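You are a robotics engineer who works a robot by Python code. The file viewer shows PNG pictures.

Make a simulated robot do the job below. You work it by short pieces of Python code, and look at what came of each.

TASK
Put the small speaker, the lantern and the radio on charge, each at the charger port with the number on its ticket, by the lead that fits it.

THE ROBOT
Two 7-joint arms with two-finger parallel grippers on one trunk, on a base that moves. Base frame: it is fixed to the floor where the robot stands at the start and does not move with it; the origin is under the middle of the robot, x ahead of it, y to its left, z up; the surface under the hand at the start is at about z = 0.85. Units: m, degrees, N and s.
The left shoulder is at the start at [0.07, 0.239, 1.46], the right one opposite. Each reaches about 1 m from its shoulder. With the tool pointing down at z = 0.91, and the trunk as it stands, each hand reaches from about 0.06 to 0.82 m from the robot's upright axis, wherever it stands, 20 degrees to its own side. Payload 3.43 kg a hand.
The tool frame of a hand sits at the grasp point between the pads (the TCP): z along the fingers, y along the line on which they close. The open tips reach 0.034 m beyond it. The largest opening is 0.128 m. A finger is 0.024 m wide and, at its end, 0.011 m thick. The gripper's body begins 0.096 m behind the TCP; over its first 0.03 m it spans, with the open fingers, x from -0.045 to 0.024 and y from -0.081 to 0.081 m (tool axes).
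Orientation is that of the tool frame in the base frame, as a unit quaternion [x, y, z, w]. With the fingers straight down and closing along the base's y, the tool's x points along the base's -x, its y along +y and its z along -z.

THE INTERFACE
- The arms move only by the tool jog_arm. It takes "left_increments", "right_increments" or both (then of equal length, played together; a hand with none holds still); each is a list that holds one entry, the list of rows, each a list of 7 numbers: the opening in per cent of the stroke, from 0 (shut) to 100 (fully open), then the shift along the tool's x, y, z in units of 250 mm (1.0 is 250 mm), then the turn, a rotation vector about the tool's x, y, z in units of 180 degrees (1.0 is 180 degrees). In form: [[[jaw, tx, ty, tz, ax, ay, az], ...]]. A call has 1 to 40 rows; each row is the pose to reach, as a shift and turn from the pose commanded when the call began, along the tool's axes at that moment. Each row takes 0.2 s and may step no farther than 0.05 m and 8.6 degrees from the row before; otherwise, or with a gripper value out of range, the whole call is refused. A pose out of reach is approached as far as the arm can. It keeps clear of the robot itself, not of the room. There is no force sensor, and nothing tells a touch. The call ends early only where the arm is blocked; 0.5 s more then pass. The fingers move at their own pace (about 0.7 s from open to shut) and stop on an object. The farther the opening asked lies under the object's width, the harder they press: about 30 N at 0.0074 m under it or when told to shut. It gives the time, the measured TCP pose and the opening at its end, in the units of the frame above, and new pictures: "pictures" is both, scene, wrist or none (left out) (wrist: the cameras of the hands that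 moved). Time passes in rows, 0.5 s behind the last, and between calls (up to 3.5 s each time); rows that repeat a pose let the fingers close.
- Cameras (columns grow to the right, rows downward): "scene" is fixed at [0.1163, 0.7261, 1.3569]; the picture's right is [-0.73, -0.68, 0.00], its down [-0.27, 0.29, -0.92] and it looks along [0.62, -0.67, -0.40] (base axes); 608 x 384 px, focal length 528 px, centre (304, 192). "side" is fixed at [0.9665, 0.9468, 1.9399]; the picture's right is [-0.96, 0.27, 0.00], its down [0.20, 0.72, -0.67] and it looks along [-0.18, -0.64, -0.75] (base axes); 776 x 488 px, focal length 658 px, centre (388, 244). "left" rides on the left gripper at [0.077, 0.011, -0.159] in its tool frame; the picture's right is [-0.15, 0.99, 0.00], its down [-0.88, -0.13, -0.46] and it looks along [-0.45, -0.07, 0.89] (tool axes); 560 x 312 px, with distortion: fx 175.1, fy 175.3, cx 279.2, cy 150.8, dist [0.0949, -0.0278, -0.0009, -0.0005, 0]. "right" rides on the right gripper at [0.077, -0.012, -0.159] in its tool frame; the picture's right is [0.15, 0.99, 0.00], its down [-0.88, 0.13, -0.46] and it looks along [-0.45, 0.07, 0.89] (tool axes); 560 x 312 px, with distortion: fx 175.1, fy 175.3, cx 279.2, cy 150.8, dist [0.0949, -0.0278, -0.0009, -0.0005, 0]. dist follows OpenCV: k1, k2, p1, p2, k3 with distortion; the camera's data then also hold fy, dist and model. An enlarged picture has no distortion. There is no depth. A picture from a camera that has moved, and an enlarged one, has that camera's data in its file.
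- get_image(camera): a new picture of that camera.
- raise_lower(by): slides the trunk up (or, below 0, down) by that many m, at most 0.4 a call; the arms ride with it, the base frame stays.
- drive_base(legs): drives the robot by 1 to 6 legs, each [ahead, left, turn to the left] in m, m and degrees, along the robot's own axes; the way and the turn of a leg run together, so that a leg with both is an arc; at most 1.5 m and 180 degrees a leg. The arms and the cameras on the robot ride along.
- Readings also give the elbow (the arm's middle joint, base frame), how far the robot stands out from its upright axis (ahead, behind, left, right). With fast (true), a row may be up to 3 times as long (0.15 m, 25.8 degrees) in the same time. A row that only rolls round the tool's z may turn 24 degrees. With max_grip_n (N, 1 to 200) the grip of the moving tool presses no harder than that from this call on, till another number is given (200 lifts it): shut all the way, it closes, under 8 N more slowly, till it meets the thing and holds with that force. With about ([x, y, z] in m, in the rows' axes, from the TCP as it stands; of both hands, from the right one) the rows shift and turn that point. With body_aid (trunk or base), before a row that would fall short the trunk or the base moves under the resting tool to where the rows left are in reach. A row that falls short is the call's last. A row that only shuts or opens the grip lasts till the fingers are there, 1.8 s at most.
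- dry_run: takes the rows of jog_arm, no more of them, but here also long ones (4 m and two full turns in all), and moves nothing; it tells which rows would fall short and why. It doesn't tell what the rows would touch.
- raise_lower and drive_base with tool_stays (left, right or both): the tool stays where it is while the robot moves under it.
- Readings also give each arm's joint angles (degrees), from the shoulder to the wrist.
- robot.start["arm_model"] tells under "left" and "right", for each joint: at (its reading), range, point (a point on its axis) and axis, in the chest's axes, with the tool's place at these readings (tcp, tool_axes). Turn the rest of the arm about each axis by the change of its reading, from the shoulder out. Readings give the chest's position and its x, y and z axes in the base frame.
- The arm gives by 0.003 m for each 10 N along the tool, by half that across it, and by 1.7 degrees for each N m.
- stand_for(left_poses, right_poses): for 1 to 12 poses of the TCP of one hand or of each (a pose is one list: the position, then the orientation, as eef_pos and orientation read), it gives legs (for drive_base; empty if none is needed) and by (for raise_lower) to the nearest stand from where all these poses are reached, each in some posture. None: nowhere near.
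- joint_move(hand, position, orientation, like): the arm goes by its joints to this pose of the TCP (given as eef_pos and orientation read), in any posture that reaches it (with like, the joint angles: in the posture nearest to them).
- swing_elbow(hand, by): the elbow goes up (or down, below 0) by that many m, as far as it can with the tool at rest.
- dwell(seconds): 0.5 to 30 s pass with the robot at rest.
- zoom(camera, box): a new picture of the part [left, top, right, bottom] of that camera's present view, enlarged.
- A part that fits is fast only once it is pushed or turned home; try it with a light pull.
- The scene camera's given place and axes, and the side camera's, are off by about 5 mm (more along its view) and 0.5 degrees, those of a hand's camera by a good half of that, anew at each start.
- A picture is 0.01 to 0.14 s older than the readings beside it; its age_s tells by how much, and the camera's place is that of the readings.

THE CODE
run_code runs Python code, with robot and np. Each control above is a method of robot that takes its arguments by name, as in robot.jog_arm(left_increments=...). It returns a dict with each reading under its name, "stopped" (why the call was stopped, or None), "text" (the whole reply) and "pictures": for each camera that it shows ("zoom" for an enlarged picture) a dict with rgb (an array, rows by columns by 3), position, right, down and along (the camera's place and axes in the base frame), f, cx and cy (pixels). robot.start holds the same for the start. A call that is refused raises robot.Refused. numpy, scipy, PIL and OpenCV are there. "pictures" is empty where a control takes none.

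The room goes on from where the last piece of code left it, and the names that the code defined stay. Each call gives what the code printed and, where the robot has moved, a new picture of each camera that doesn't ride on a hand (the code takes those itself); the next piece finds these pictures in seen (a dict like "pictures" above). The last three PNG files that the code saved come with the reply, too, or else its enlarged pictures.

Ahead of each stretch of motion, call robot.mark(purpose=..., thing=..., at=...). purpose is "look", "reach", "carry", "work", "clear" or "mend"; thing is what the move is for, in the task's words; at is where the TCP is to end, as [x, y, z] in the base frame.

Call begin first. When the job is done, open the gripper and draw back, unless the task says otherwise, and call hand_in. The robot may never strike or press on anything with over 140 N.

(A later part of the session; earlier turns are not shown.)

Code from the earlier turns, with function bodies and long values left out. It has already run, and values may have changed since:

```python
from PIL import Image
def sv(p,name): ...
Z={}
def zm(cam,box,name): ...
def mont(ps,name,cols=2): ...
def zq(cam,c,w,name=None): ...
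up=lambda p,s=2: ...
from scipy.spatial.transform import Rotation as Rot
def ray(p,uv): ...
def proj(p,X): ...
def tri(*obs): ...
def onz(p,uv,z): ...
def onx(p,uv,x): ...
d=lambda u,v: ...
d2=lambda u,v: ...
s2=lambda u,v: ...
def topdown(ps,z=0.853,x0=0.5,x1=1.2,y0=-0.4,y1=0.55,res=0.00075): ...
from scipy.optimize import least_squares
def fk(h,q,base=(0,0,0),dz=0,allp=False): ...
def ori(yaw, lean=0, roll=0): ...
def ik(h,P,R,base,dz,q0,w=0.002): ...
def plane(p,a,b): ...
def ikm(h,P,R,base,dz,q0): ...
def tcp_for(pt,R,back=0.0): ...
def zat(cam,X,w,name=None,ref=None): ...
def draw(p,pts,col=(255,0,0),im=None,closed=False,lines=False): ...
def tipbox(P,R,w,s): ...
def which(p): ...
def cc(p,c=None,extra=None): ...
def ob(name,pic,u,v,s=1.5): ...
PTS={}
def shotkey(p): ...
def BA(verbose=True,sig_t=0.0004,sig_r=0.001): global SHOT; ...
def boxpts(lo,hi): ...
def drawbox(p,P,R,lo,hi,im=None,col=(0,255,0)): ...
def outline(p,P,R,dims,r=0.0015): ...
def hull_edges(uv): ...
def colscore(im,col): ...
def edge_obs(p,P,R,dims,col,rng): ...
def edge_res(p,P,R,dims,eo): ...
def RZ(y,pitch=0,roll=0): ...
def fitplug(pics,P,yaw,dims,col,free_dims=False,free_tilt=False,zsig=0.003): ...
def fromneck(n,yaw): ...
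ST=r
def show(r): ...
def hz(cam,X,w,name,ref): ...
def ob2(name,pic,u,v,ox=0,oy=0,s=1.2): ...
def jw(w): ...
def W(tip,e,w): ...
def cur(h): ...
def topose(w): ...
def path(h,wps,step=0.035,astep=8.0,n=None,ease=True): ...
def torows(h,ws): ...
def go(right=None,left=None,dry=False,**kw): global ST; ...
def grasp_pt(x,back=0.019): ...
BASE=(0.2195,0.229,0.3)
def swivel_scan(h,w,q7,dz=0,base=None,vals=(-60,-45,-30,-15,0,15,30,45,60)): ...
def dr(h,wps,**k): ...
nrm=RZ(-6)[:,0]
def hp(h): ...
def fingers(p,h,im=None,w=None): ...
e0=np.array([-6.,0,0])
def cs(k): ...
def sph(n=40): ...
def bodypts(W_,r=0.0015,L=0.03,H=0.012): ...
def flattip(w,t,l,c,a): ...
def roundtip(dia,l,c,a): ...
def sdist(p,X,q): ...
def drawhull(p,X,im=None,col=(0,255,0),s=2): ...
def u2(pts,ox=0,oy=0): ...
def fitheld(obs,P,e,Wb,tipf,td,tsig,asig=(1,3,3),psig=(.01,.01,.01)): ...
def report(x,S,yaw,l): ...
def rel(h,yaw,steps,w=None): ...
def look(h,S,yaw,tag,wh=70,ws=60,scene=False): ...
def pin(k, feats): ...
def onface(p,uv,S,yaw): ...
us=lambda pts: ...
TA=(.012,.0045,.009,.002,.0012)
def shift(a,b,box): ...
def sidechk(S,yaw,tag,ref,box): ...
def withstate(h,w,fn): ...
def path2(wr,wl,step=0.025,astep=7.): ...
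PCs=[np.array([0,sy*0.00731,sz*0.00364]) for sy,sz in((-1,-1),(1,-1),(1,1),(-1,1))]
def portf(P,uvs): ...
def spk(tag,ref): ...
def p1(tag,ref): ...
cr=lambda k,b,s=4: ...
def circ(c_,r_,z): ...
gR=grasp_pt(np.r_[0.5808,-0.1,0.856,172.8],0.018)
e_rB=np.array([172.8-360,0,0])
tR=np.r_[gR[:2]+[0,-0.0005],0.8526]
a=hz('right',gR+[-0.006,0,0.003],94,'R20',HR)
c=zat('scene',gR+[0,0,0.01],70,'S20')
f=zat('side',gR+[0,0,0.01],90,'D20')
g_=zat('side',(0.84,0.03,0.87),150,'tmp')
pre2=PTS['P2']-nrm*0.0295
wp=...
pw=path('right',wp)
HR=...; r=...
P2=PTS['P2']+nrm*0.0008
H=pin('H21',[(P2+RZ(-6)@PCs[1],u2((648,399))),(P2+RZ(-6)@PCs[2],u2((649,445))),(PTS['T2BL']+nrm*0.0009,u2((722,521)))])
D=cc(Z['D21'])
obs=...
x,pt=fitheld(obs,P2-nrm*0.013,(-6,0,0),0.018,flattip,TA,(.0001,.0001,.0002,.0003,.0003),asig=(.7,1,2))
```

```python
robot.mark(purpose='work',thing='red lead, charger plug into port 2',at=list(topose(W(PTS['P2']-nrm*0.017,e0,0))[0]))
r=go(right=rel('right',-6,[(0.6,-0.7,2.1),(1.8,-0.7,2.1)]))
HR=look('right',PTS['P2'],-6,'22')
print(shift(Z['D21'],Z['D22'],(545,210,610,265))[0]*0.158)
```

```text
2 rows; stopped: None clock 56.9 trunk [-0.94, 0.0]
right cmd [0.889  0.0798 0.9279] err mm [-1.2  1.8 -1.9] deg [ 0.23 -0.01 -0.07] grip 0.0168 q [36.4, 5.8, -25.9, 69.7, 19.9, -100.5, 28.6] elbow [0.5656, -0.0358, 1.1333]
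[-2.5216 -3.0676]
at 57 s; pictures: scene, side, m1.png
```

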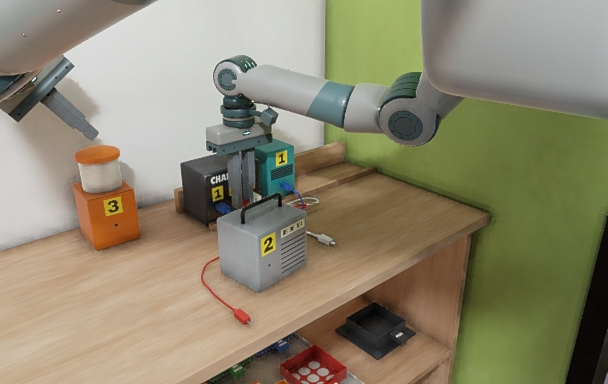

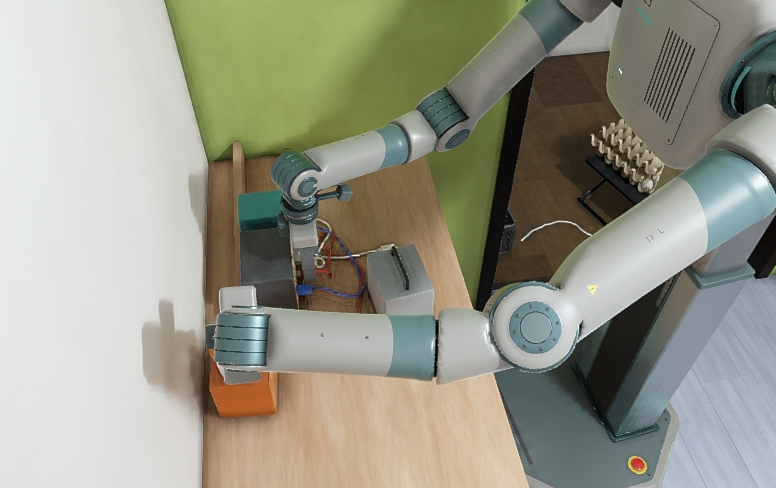

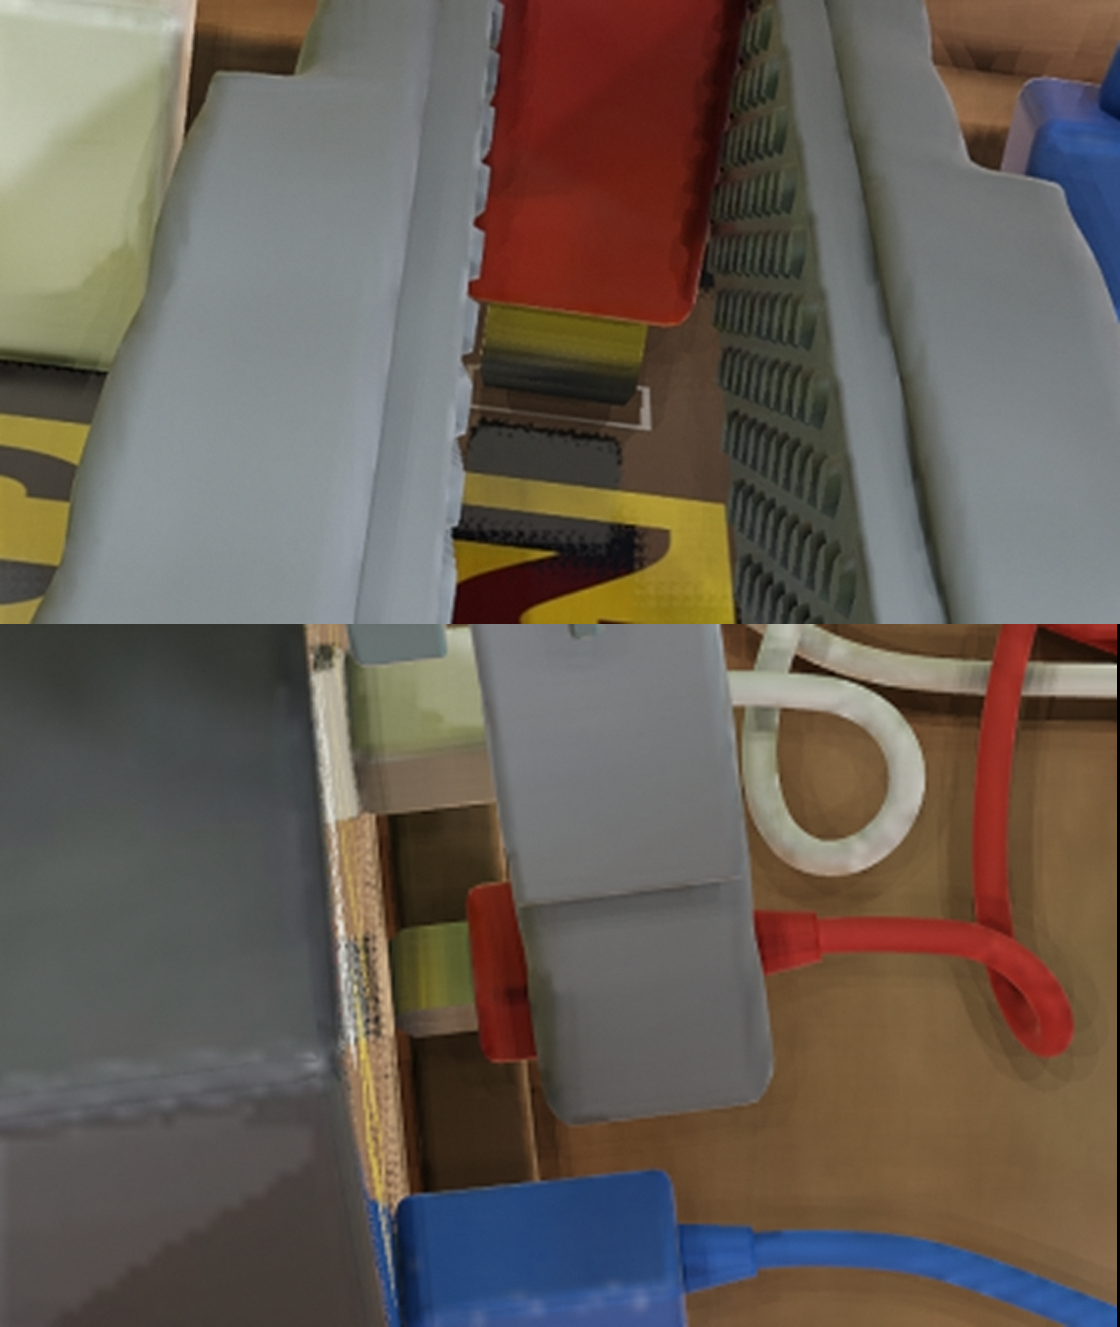

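```python
H=pin('H22',[(P2+RZ(-6)@PCs[1],u2((650,385))),(P2+RZ(-6)@PCs[2],u2((651,431))),(PTS['T2BL']+nrm*0.0009,u2((725,505)))])
D=cc(Z['D22'])
obs=[(H,'b',u2([(494,304),(664,325),(698,277),(704,237)])),(H,'t',u2([(487,315),(481,370),(646,333),(638,380),(509,391),(609,403)])),
(D,'t',us([(417,926),(457,922),(389,954),(393,1012),(427,1036),(469,1032)])),(D,'b',us([(487,885),(507,883),(467,907),(479,1012),(505,1061),(532,1059)]))]
x,pt=fitheld(obs,P2-nrm*0.011,(-6,0,0),0.018,flattip,TA,(.0001,.0001,.0002,.0003,.0003),asig=(.7,1,2))
report(x,P2,-6,x[8])
```

```text
pin [-0.  -0.8 -0.3 -0.8 -0.1 -0.2] res [-0.2  0.2  0.   0.3  0.1 -0.5]
front [0.9071 0.0782 0.8964] ypr [-5.7 -1.   1.5] tip [12.    4.51  9.14  2.    1.61] sd mm [0.11 0.07 0.12] sd deg [0.4 0.9 1.1]
res mm [-0.19 -0.33  0.03 -0.03 -0.08 -0.18  0.05  0.03 -0.06 -0.16  0.21  0.13  0.05  0.26 -0.11  0.01 -0.33 -0.37  0.17  0.13 -0.45 -0.31]
tip rel socket (along,left,up) mm [-1.15 -0.34  1.68] front [-10.29  -0.38   1.52]
at 57 s; pictures: none, as the robot has not moved
```

```python
r=go(right=rel('right',-6,[(0,0.2,-1.2),(1,0.2,-1.2),(3,0.2,-1.2),(5,0.2,-1.2)]))
HR=look('right',PTS['P2'],-6,'23')
print(shift(Z['D22'],Z['D23'],(530,190,595,245))[0]*0.158)
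```

```text
4 rows; stopped: None clock 58.2 trunk [-0.94, 0.0]
right cmd [0.8939 0.0795 0.9267] err mm [-2.4  0.8 -2. ] deg [ 0.25  0.45 -0.19] grip 0.0168 q [37.1, 5.7, -25.8, 67.9, 20.2, -99.9, 28.0] elbow [0.57, -0.0369, 1.1367]
[-2.8792  1.1183]
at 58 s; pictures: scene, side, m1.png
```

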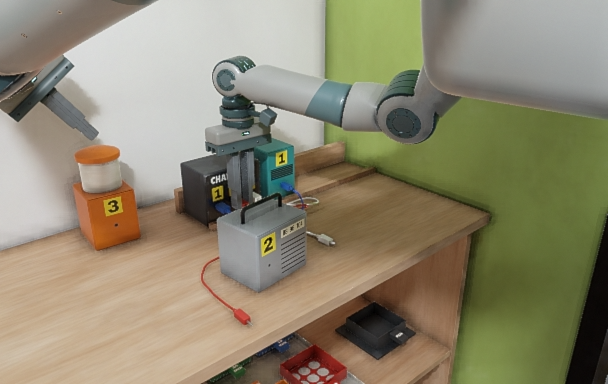

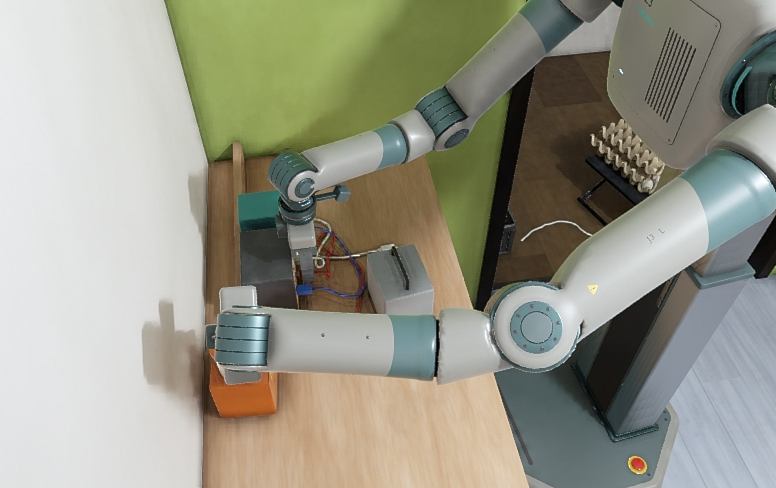

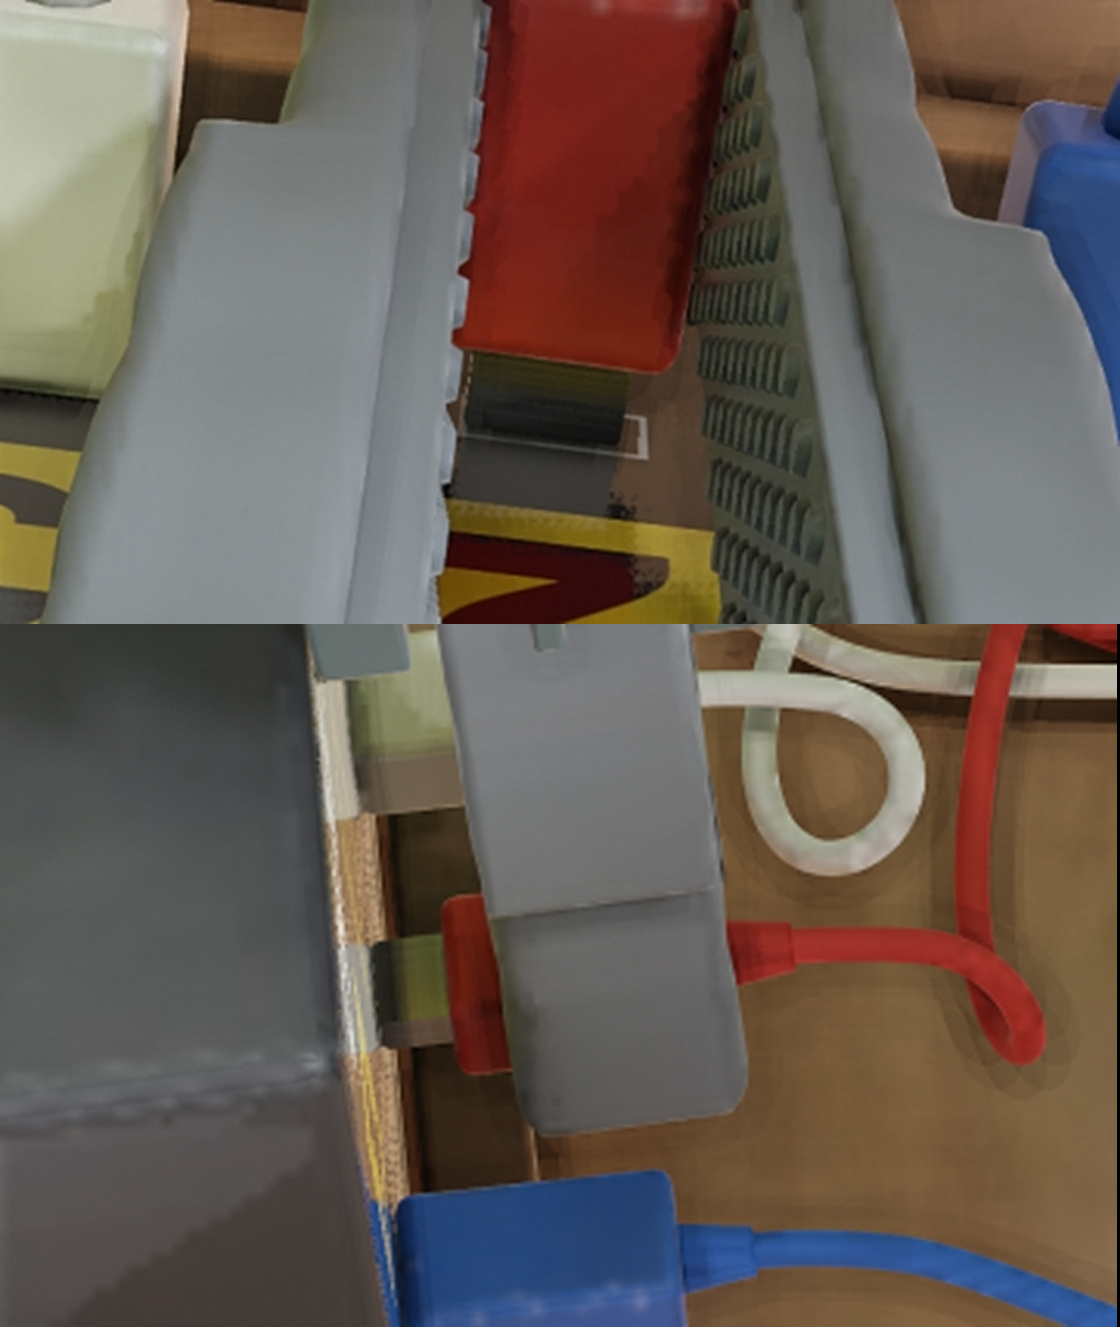

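```python
r=go(right=rel('right',-6,[(1.5,0.4,0),(3.5,0.5,0),(5.5,0.5,0),(7.5,0.5,0),(9.3,0.5,0),(10.5,0.5,0)]))
HR=look('right',PTS['P2'],-6,'24')
print(shift(Z['D23'],Z['D24'],(512,198,577,252))[0]*0.158)
```

```text
6 rows; stopped: None clock 59.8 trunk [-0.94, 0.0]
right cmd [0.9044 0.0789 0.9267] err mm [-3.1  1.2 -2.6] deg [ 0.39  0.9  -0.07] grip 0.0168 q [38.6, 5.2, -25.8, 64.9, 20.4, -99.1, 27.3] elbow [0.5819, -0.0325, 1.1425]
[-8.1728  1.2648]
at 60 s; pictures: scene, side, m1.png
```

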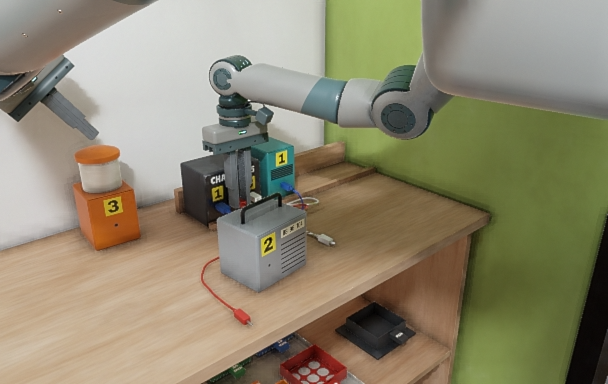

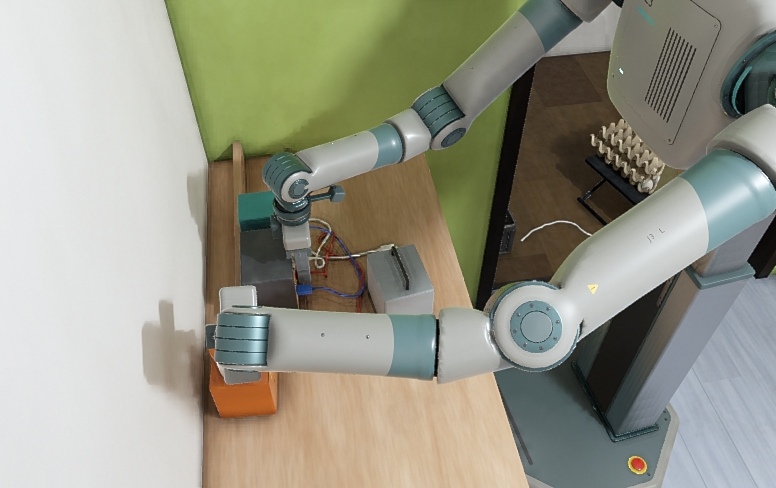

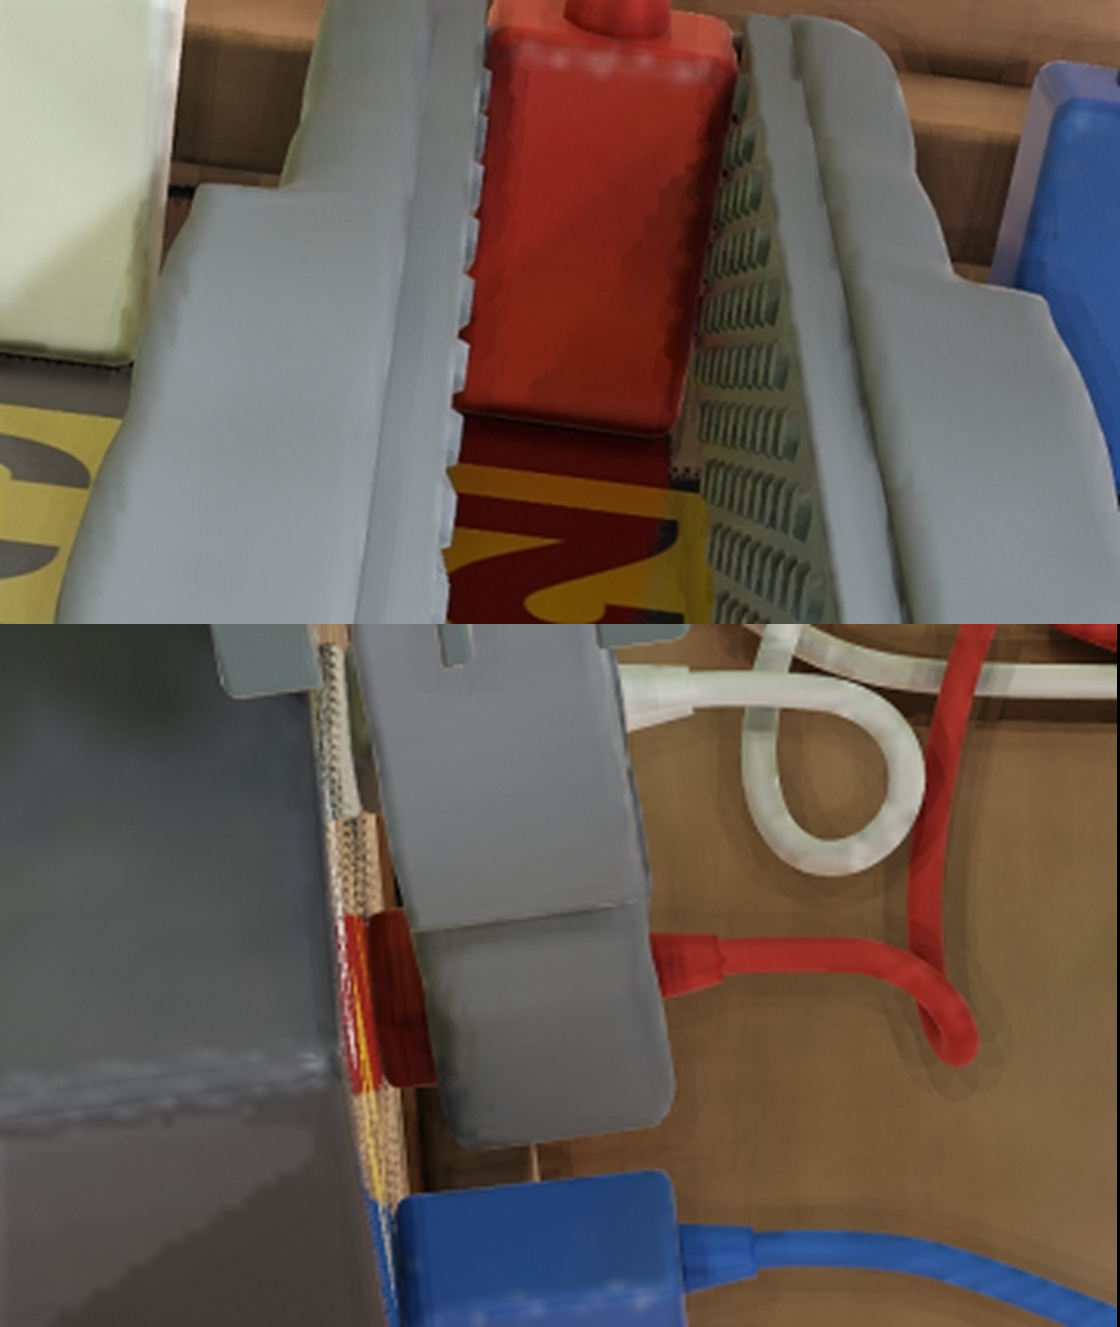

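```python
r=go(right=rel('right',-6,[(-3,0,0),(-5.2,0,0)]))
c=zat('side',PTS['P2']-nrm*0.015,60,'D25'); print('neck',shift(Z['D24'],c,(462,205,520,260))[0]*0.158,'front',shift(Z['D24'],c,(258,298,296,330))[0]*0.158)
b=zat('scene',(0.70,0.025,0.856),70,'wAs3'); e=zat('side',(0.72,0.025,0.856),110,'wAd3'); f=zat('side',(0.82,0.02,0.87),150,'tmp')
mont([c,b,e,f],'m1.png')
for lean in (10,4):
    print(lean); swivel_scan('right',W((0.705,0.022,0.853),(169,lean,0),0.03),-150,vals=(0,-15,-30,-45,-60,-75))
```

```text
2 rows; stopped: None clock 60.5 trunk [-0.94, 0.0]
right cmd [0.8993 0.0794 0.9267] err mm [ 1.7  0.8 -2.8] deg [ 0.24  0.22 -0.19] grip 0.0168 q [38.0, 5.3, -25.8, 66.2, 20.0, -99.1, 27.7] elbow [0.5777, -0.035, 1.1392]
neck [0.0285 0.1988] front [-0.0056  0.0593]
10
[  13.   -3.    0.   94.   -1. -117. -168.] err 0.0 elbow [0.42  0.011 1.05 ]
[  14.   10.  -15.   94.   18. -115. -151.] err 0.0 elbow [ 0.43  -0.073  1.058]
[  19.   21.  -30.   94.   34. -108. -137.] err 0.0 elbow [ 0.454 -0.144  1.085]
[  26.   29.  -45.   94.   46. -100. -127.] err 0.0 elbow [ 0.484 -0.194  1.122]
[  34.   34.  -60.   94.   55.  -91. -120.] err 0.0 elbow [ 0.516 -0.226  1.163]
[  44.   37.  -75.   94.   62.  -83. -114.] err 0.0 elbow [ 0.548 -0.243  1.205]
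4
[   9.   -4.    0.  100.   -3. -113. -169.] err 0.0 elbow [0.395 0.018 1.043]
[  11.   10.  -15.  100.   15. -111. -151.] err 0.0 elbow [ 0.406 -0.073  1.05 ]
[  16.   21.  -30.  100.   30. -105. -136.] err 0.0 elbow [ 0.433 -0.149  1.078]
[  23.   30.  -45.  100.   41.  -98. -125.] err 0.0 elbow [ 0.467 -0.202  1.117]
[  32.   35.  -60.  100.   49.  -89. -116.] err 0.0 elbow [ 0.502 -0.234  1.159]
[  42.   39.  -75.  100.   55.  -81. -110.] err 0.0 elbow [ 0.536 -0.252  1.201]
at 61 s; pictures: scene, side, m1.png
```

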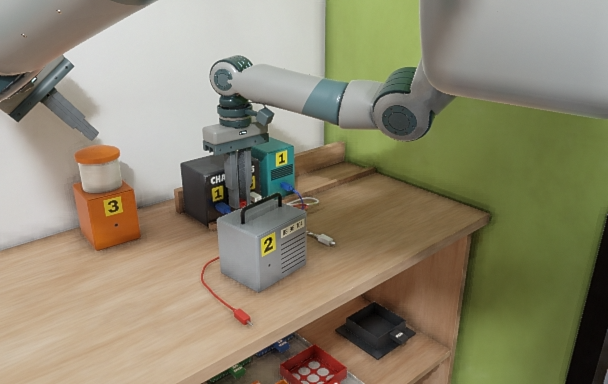

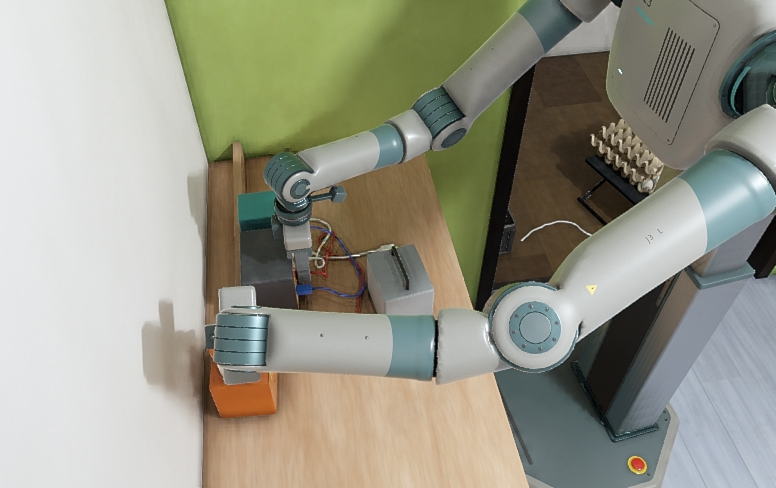

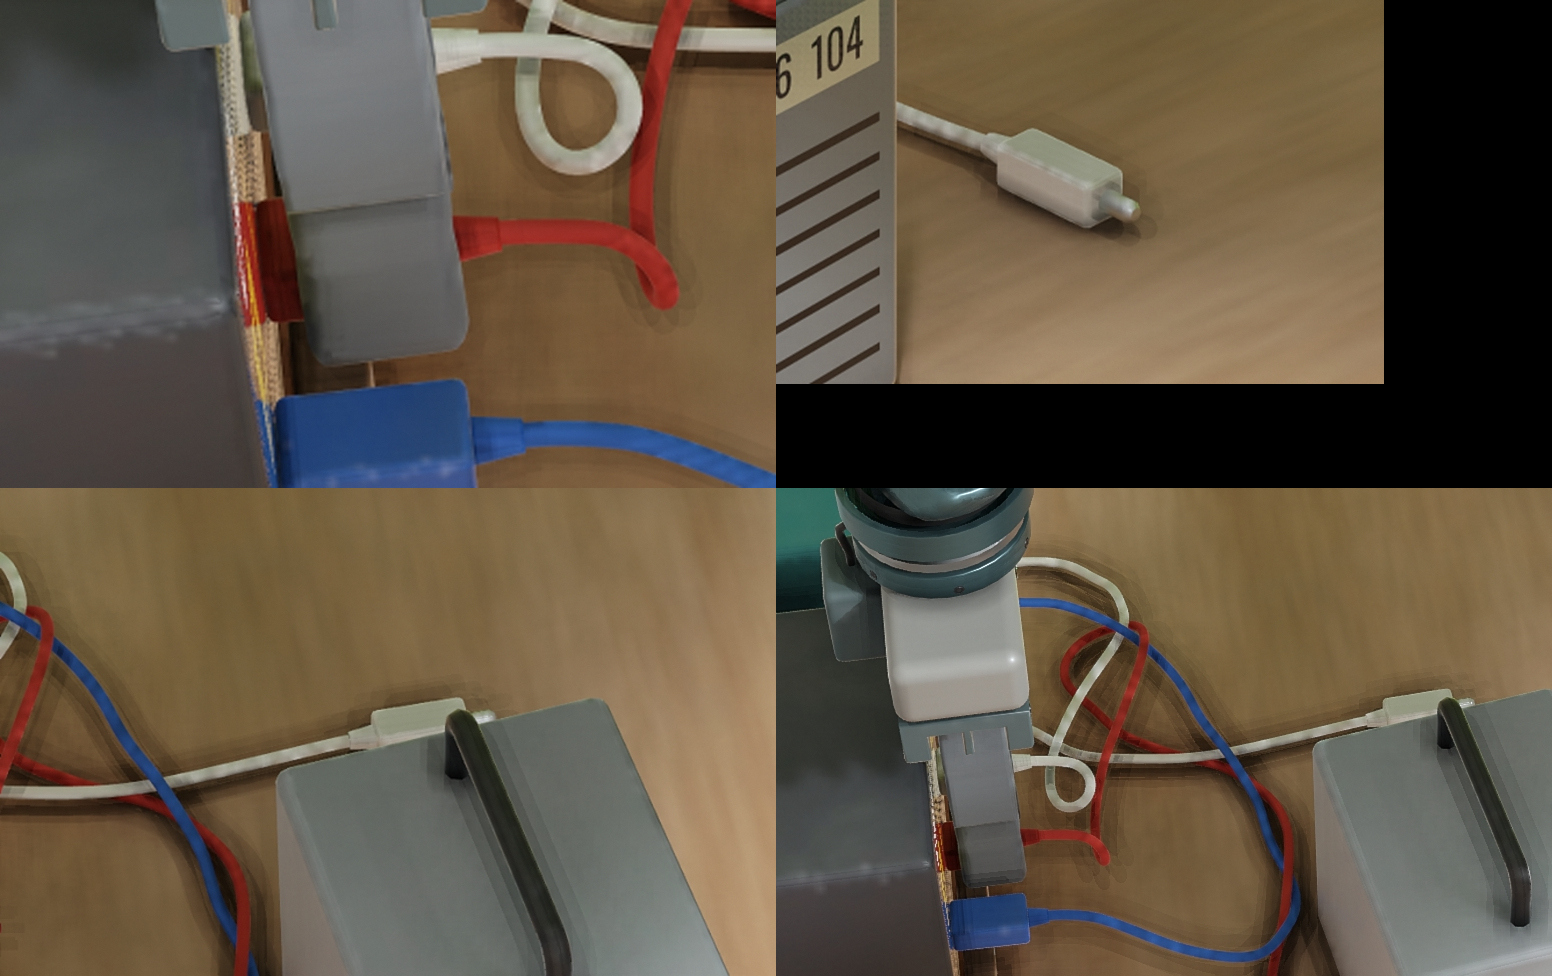

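```python
print(fk('right',ST['right_joint angles'],BASE,0,True)[2][3],ST['right_elbow'])
ob('wAn2','wAs3',984-776,142,2); ob('wAn2','wAd3',350,741-488,2); ob('wAt2','wAs3',1137-776,212,2); ob('wAt2','wAd3',495,716-488,3)
for n,a in [('rTL',None)]: pass
BA(sig_t=0.0012,sig_r=0.002)
for k in('wAn2','wAt2','lsock','lTL','lTR','lBL','lBR'): print(k,PTS[k])
dv=PTS['wAt2']-PTS['wAn2']; yw=np.degrees(np.arctan2(dv[1],dv[0])); print(yw)
dl=PTS['lTL']+PTS['lBL']-PTS['lTR']-PTS['lBR']; print('lantern yaw',np.degrees(np.arctan2(-dl[0],dl[1])))
xw,i2=fitplug(['wAs3'],PTS['wAn2']+0.038*RZ(yw)[:,0],yw,(.03,.013,.012),'w',zsig=0.0003)
gW=PTS['wAn2']+0.020*RZ(yw)[:,0]; e_wA=np.array([yw%360,10,0]); tW=np.r_[gW[:2],0.8535]; print(tW)
cR=cur('right')
relR=[np.r_[cR[:6],0.026],W(cR[:3]+[-0.001,0,0.012],e0,0.026),W(cR[:3]+[-0.006,0,0.026],(-6,2,0),0.026)]
hW=tW-ori(*e_wA)[:,2]*0.022
wr=[W((0.84,0.045,0.925),(35,8,0),0.028),W((0.765,0.02,0.90),(115,8,0),0.028),W(hW,e_wA,0.028)]
pr=withstate('right',relR[-1],lambda:path('right',wr))
YL=-10.3; nl=RZ(YL)[:,0]; e_la=np.array([YL,10,20])
preL=PTS['lsock']-nl*0.034+ori(*e_la)[:,2]*0.003
backW=[W(tW,e_wA,0.02),W(hW,e_wA,0),W((0.77,0.035,0.895),(130,10,0),0),W((0.82,0.11,0.915),(85,10,0),0),W((0.84,0.22,0.90),(45,10,8),0),W((0.91,0.30,0.895),(5,10,18),0),W(preL,e_la,0),W(preL+nl*0.02,e_la,0)]
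print(len(pr)); r=go(right=relR+pr+backW,dry=True)
```

```text
[ 0.5802 -0.034   1.1417] [0.5777, -0.035, 1.1392]
scene [-0.7 -0.6 -3.4] [-0.1  -0.04 -0.07]
side [-0.4  0.8  1.4] [ 0.07  0.09 -0.15]
left [-3.  -0.8  2.3] [-0.03  0.08  0.06]
right [ 0.5  1.1 -0.3] [-0.16 -0.03  0.06]
rms 0.4707618340976402 bad [('T1TL', 'L1ch', array([-4.9,  1.5]))]
wAn2 [0.7308 0.0255 0.8565]
wAt2 [0.6836 0.0263 0.8559]
lsock [0.9978 0.3082 0.8934]
lTL [1.0013 0.3245 0.9496]
lTR [0.9954 0.2923 0.9497]
lBL [1.001  0.3244 0.9165]
lBR [0.9954 0.2922 0.9164]
179.03495253767153
lantern yaw -10.17253295860767
P [0.6918 0.0274 0.8564] yaw 176.3 dims [30. 13. 12.] tilt [-0. -0.] med res 0.45 [52]
[0.7108 0.0258 0.8535]
25
36 rows: every row is in reach
at 61 s; pictures: scene, side
```

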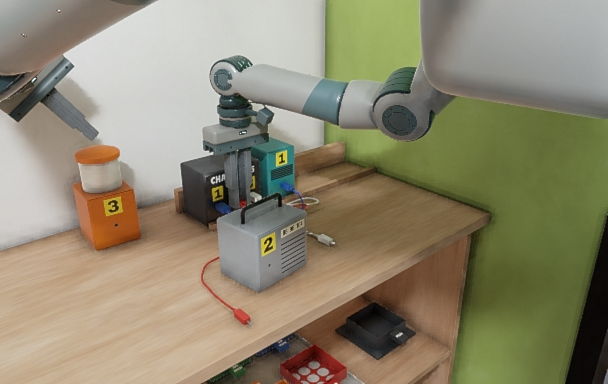

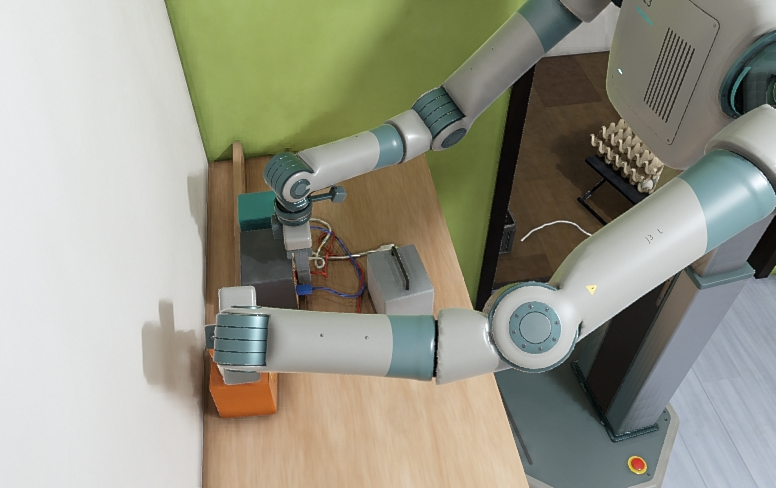

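```python
e_wA=np.array([177.3,10,0]); tW=np.array([0.7102,0.0263,0.8535]); hW=tW-ori(*e_wA)[:,2]*0.022
robot.mark(purpose='clear',thing='red lead, charger plug',at=list(topose(relR[-1])[0]))
r=go(right=relR)
wr=[W((0.84,0.045,0.925),(35,8,0),0.028),W((0.765,0.025,0.90),(115,8,0),0.028),W(hW,e_wA,0.028)]
pr=path('right',wr)
robot.mark(purpose='reach',thing='white lead, lantern plug',at=list(topose(W(tW,e_wA,0))[0]))
r=go(right=pr[:16])
if r['right_elbow'][1]>-0.185 and not r['stopped']:
    r=go(right=pr[16:])
    HR=hp('right')
    a=hz('right',tW+[-0.003,0,0.008],110,'R26',HR)
    xB,i1=fitplug(['R26'],xw[:3],xw[3],(.03,.013,.012),'w',zsig=0.0001)
    c=zat('scene',tW+[0,0,0.015],80,'S26'); f=zat('side',(0.85,0.02,0.87),130,'tmp')
    mont([fingers(cc(a),'right',i1[0]),fingers(cc(c),'right'),f,HR],'m1.png')
```

```text
3 rows; stopped: None clock 62.0 trunk [-0.94, 0.0]
right cmd [0.8921 0.0795 0.9527] err mm [-1.2 -0.8 -0.4] deg [ 0.22  0.04 -0.08] grip 0.0258 q [36.4, 6.4, -25.6, 74.2, 19.5, -103.0, 29.5] elbow [0.5689, -0.0443, 1.1346]
16 rows; stopped: None clock 65.9 trunk [-0.94, 0.0]
right cmd [0.7647 0.0208 0.9326] err mm [-1.6 -0.1  0.7] deg [0.01 0.01 0.06] grip 0.0269 q [33.8, 33.6, -49.6, 96.3, 53.9, -92.6, -73.4] elbow [0.5143, -0.2248, 1.1618]
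at 66 s; pictures: scene, side
```

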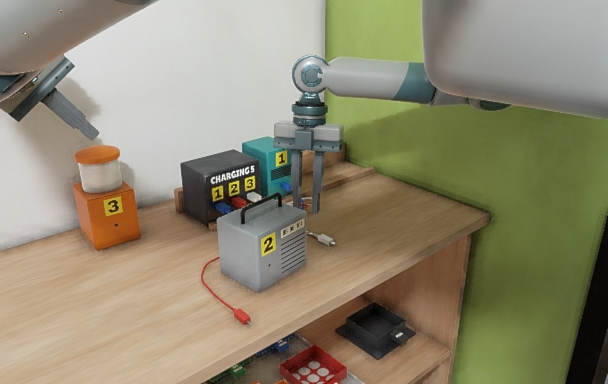

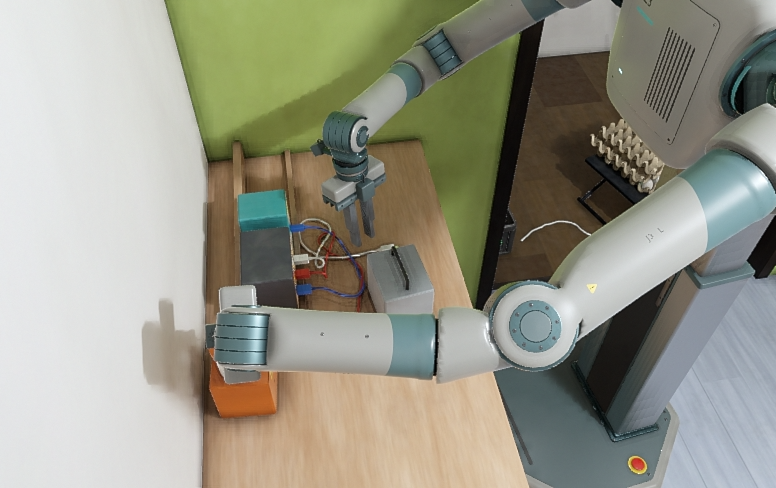

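```python
def elbow_clear(w,q7,vals):
    P,R,_=topose(w); out=[]
    for q3 in vals:
        def f(q):
            p,T=fk('right',np.r_[q[:2],q3,q[2:]],BASE); return np.r_[(p-P)*100,Rot.from_matrix(T@R.T).as_rotvec()*30]
        r=least_squares(f,[30,30,100,50,-95,q7]); q=np.r_[r.x[:2],q3,r.x[2:]]
        pts=fk('right',q,BASE,0,True)[2]; e=pts[3]
        ax=np.cross(e-pts[1],pts[5]-e); ax/=np.linalg.norm(ax)
        nw=RZ(-6.1)[:,1]; dist=(e-np.array([1.062,-0.377,0]))@nw; c=abs(ax@nw)
        out.append('%d: y%.3f clr %.3f q6 %.0f q7 %.0f'%(q3,e[1],dist-(0.043*np.sqrt(1-c*c)+0.04*c+0.008),q[5],q[6]))
    print(out)
for w in (pr[15],pr[19],pr[-1],W(tW,e_wA,0)): elbow_clear(w,-100,(-35,-50,-65,-80,-95))
f=zat('side',(0.85,0.02,0.87),110,'tmp'); Image.fromarray(up(f,1.5)).save('m1.png')
```

```text
['-35: y-0.182 clr 0.067 q6 -101 q7 -82', '-50: y-0.224 clr 0.030 q6 -92 q7 -74', '-65: y-0.249 clr 0.012 q6 -83 q7 -68', '-80: y-0.261 clr 0.009 q6 -74 q7 -64', '-95: y-0.263 clr 0.009 q6 -66 q7 -61']
['-35: y-0.172 clr 0.076 q6 -105 q7 -113', '-50: y-0.215 clr 0.038 q6 -96 q7 -105', '-65: y-0.241 clr 0.020 q6 -87 q7 -99', '-80: y-0.254 clr 0.017 q6 -78 q7 -95', '-95: y-0.255 clr 0.016 q6 -70 q7 -91']
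['-35: y-0.156 clr 0.091 q6 -109 q7 -140', '-50: y-0.201 clr 0.051 q6 -101 q7 -131', '-65: y-0.228 clr 0.032 q6 -92 q7 -124', '-80: y-0.242 clr 0.028 q6 -83 q7 -120', '-95: y-0.244 clr 0.028 q6 -74 q7 -116']
['-35: y-0.152 clr 0.094 q6 -107 q7 -142', '-50: y-0.196 clr 0.055 q6 -99 q7 -132', '-65: y-0.223 clr 0.036 q6 -90 q7 -126', '-80: y-0.237 clr 0.033 q6 -81 q7 -121', '-95: y-0.238 clr 0.032 q6 -72 q7 -117']
at 66 s; pictures: m1.png
```

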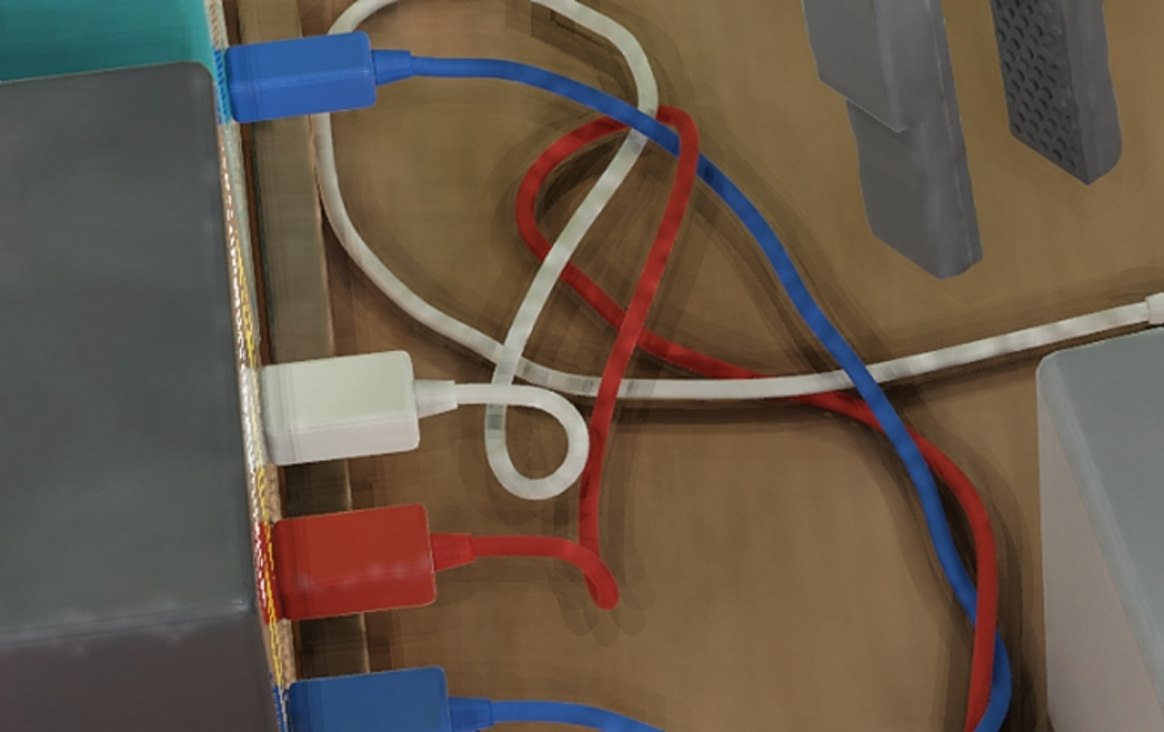

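```python
r=go(right=pr[16:])
HR=hp('right')
a=hz('right',tW+[-0.003,0,0.008],110,'R26',HR)
xB,i1=fitplug(['R26'],xw[:3],xw[3],(.03,.013,.012),'w',zsig=0.0001)
c=zat('scene',tW+[0,0,0.015],80,'S26'); f=zat('side',tW+[0,0,0.02],130,'tmp')
mont([fingers(cc(a),'right',i1[0]),fingers(cc(c),'right'),fingers(cc(f),'right'),HR],'m1.png')
```

```text
8 rows; stopped: None clock 68.2 trunk [-0.94, 0.0]
right cmd [0.7199 0.0258 0.9086] err mm [ 0.2 -0.7 -0.9] deg [ 0.11 -0.02  0.04] grip 0.0269 q [39.4, 34.9, -64.7, 96.3, 57.9, -92.0, -124.0] elbow [0.5356, -0.2287, 1.1835]
P [0.6926 0.0261 0.8564] yaw 177.1 dims [30. 13. 12.] tilt [ 0. -0.] med res 0.20 [50]
at 68 s; pictures: scene, side, m1.png
```

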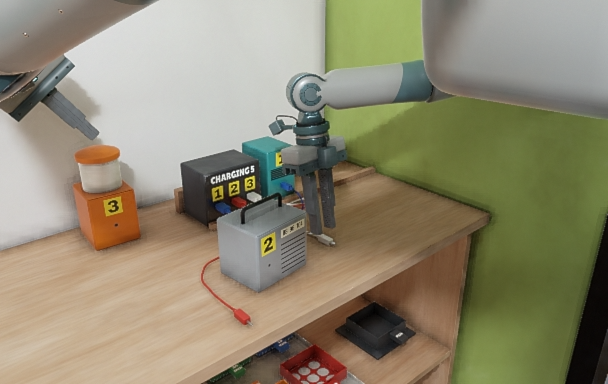

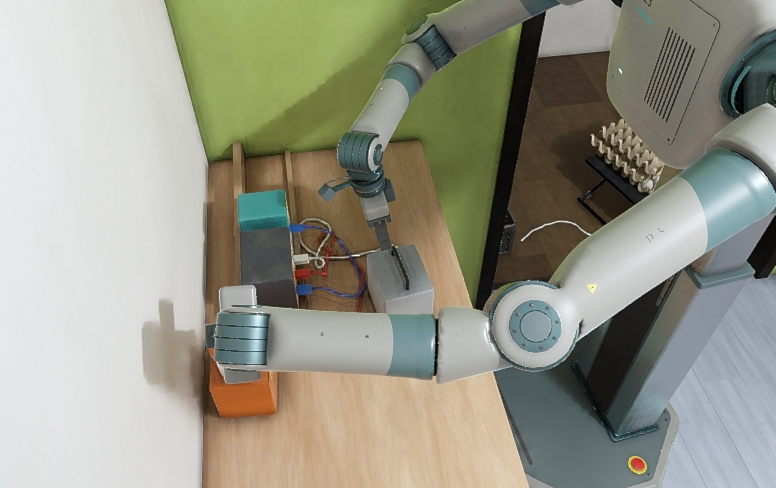

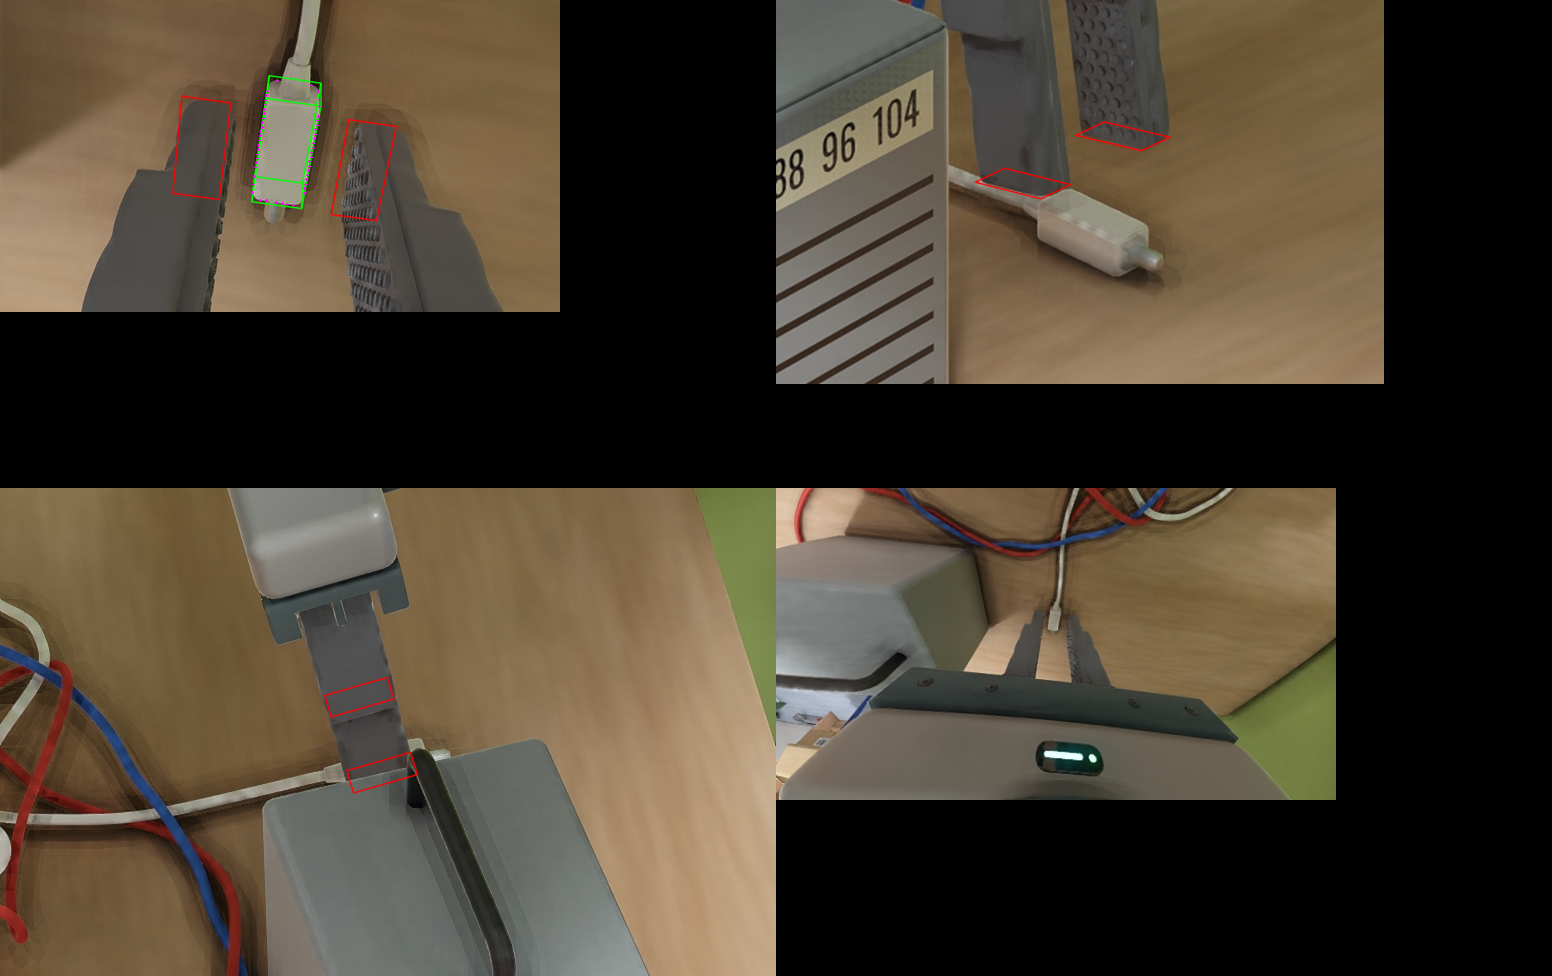

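```python
tW=np.array([0.7102,0.0258,0.8532])
r=go(right=path('right',[W(tW,e_wA,0.024)],n=3)+[W(tW,e_wA,0)])
HR=hp('right'); a=hz('right',tW+[-0.006,0,0.003],94,'R27',HR)
YL=-10.2; nl=RZ(YL)[:,0]; e_la=np.array([YL,10,20]); LS=PTS['lsock'].copy(); LS[2]=0.8942
preL=LS-nl*0.033+ori(*e_la)[:,2]*0.003
if 0.010<r['right_grip_width']<0.0135:
    wp=[W(tW+[0.004,0,0.02],(175,10,0),0),W((0.765,0.04,0.895),(135,10,0),0),W((0.818,0.11,0.908),(92,10,0),0),W((0.84,0.21,0.902),(55,10,6),0),W((0.905,0.295,0.895),(10,10,17),0),W(preL,e_la,0)]
    pw=path('right',wp,step=0.022)
    k=next(i for i,w in enumerate(pw) if w[1]>0.235)+1
    robot.mark(purpose='carry',thing='white lead, plug to the lantern',at=list(topose(W(preL+nl*0.015,e_la,0))[0]))
    r=go(right=pw[:k])
    HR=hp('right'); f=zat('side',(0.85,0.04,0.87),150,'tmp'); c=zat('scene',(0.85,0.15,0.88),200,'tmp2')
    mont([a,HR,f,c],'m1.png'); print(len(pw),k)
```

```text
4 rows; stopped: None clock 69.6 trunk [-0.94, 0.0]
right cmd [0.7161 0.0255 0.8867] err mm [ 0.6  0.4 -0.9] deg [0.   0.1  0.05] grip 0.0119 q [37.7, 33.9, -64.5, 93.7, 56.3, -90.5, -125.6] elbow [0.5317, -0.2227, 1.1744]
19 rows; stopped: None clock 74.1 trunk [-0.94, 0.0]
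right cmd [0.8579 0.2398 0.9322] err mm [-2.7  1.3  0.1] deg [-0.1  -0.07  0.05] grip 0.0119 q [36.1, 2.0, -37.6, 73.4, 32.9, -91.3, 0.5] elbow [0.5636, -0.0041, 1.1292]
26 19
at 74 s; pictures: scene, side, m1.png
```

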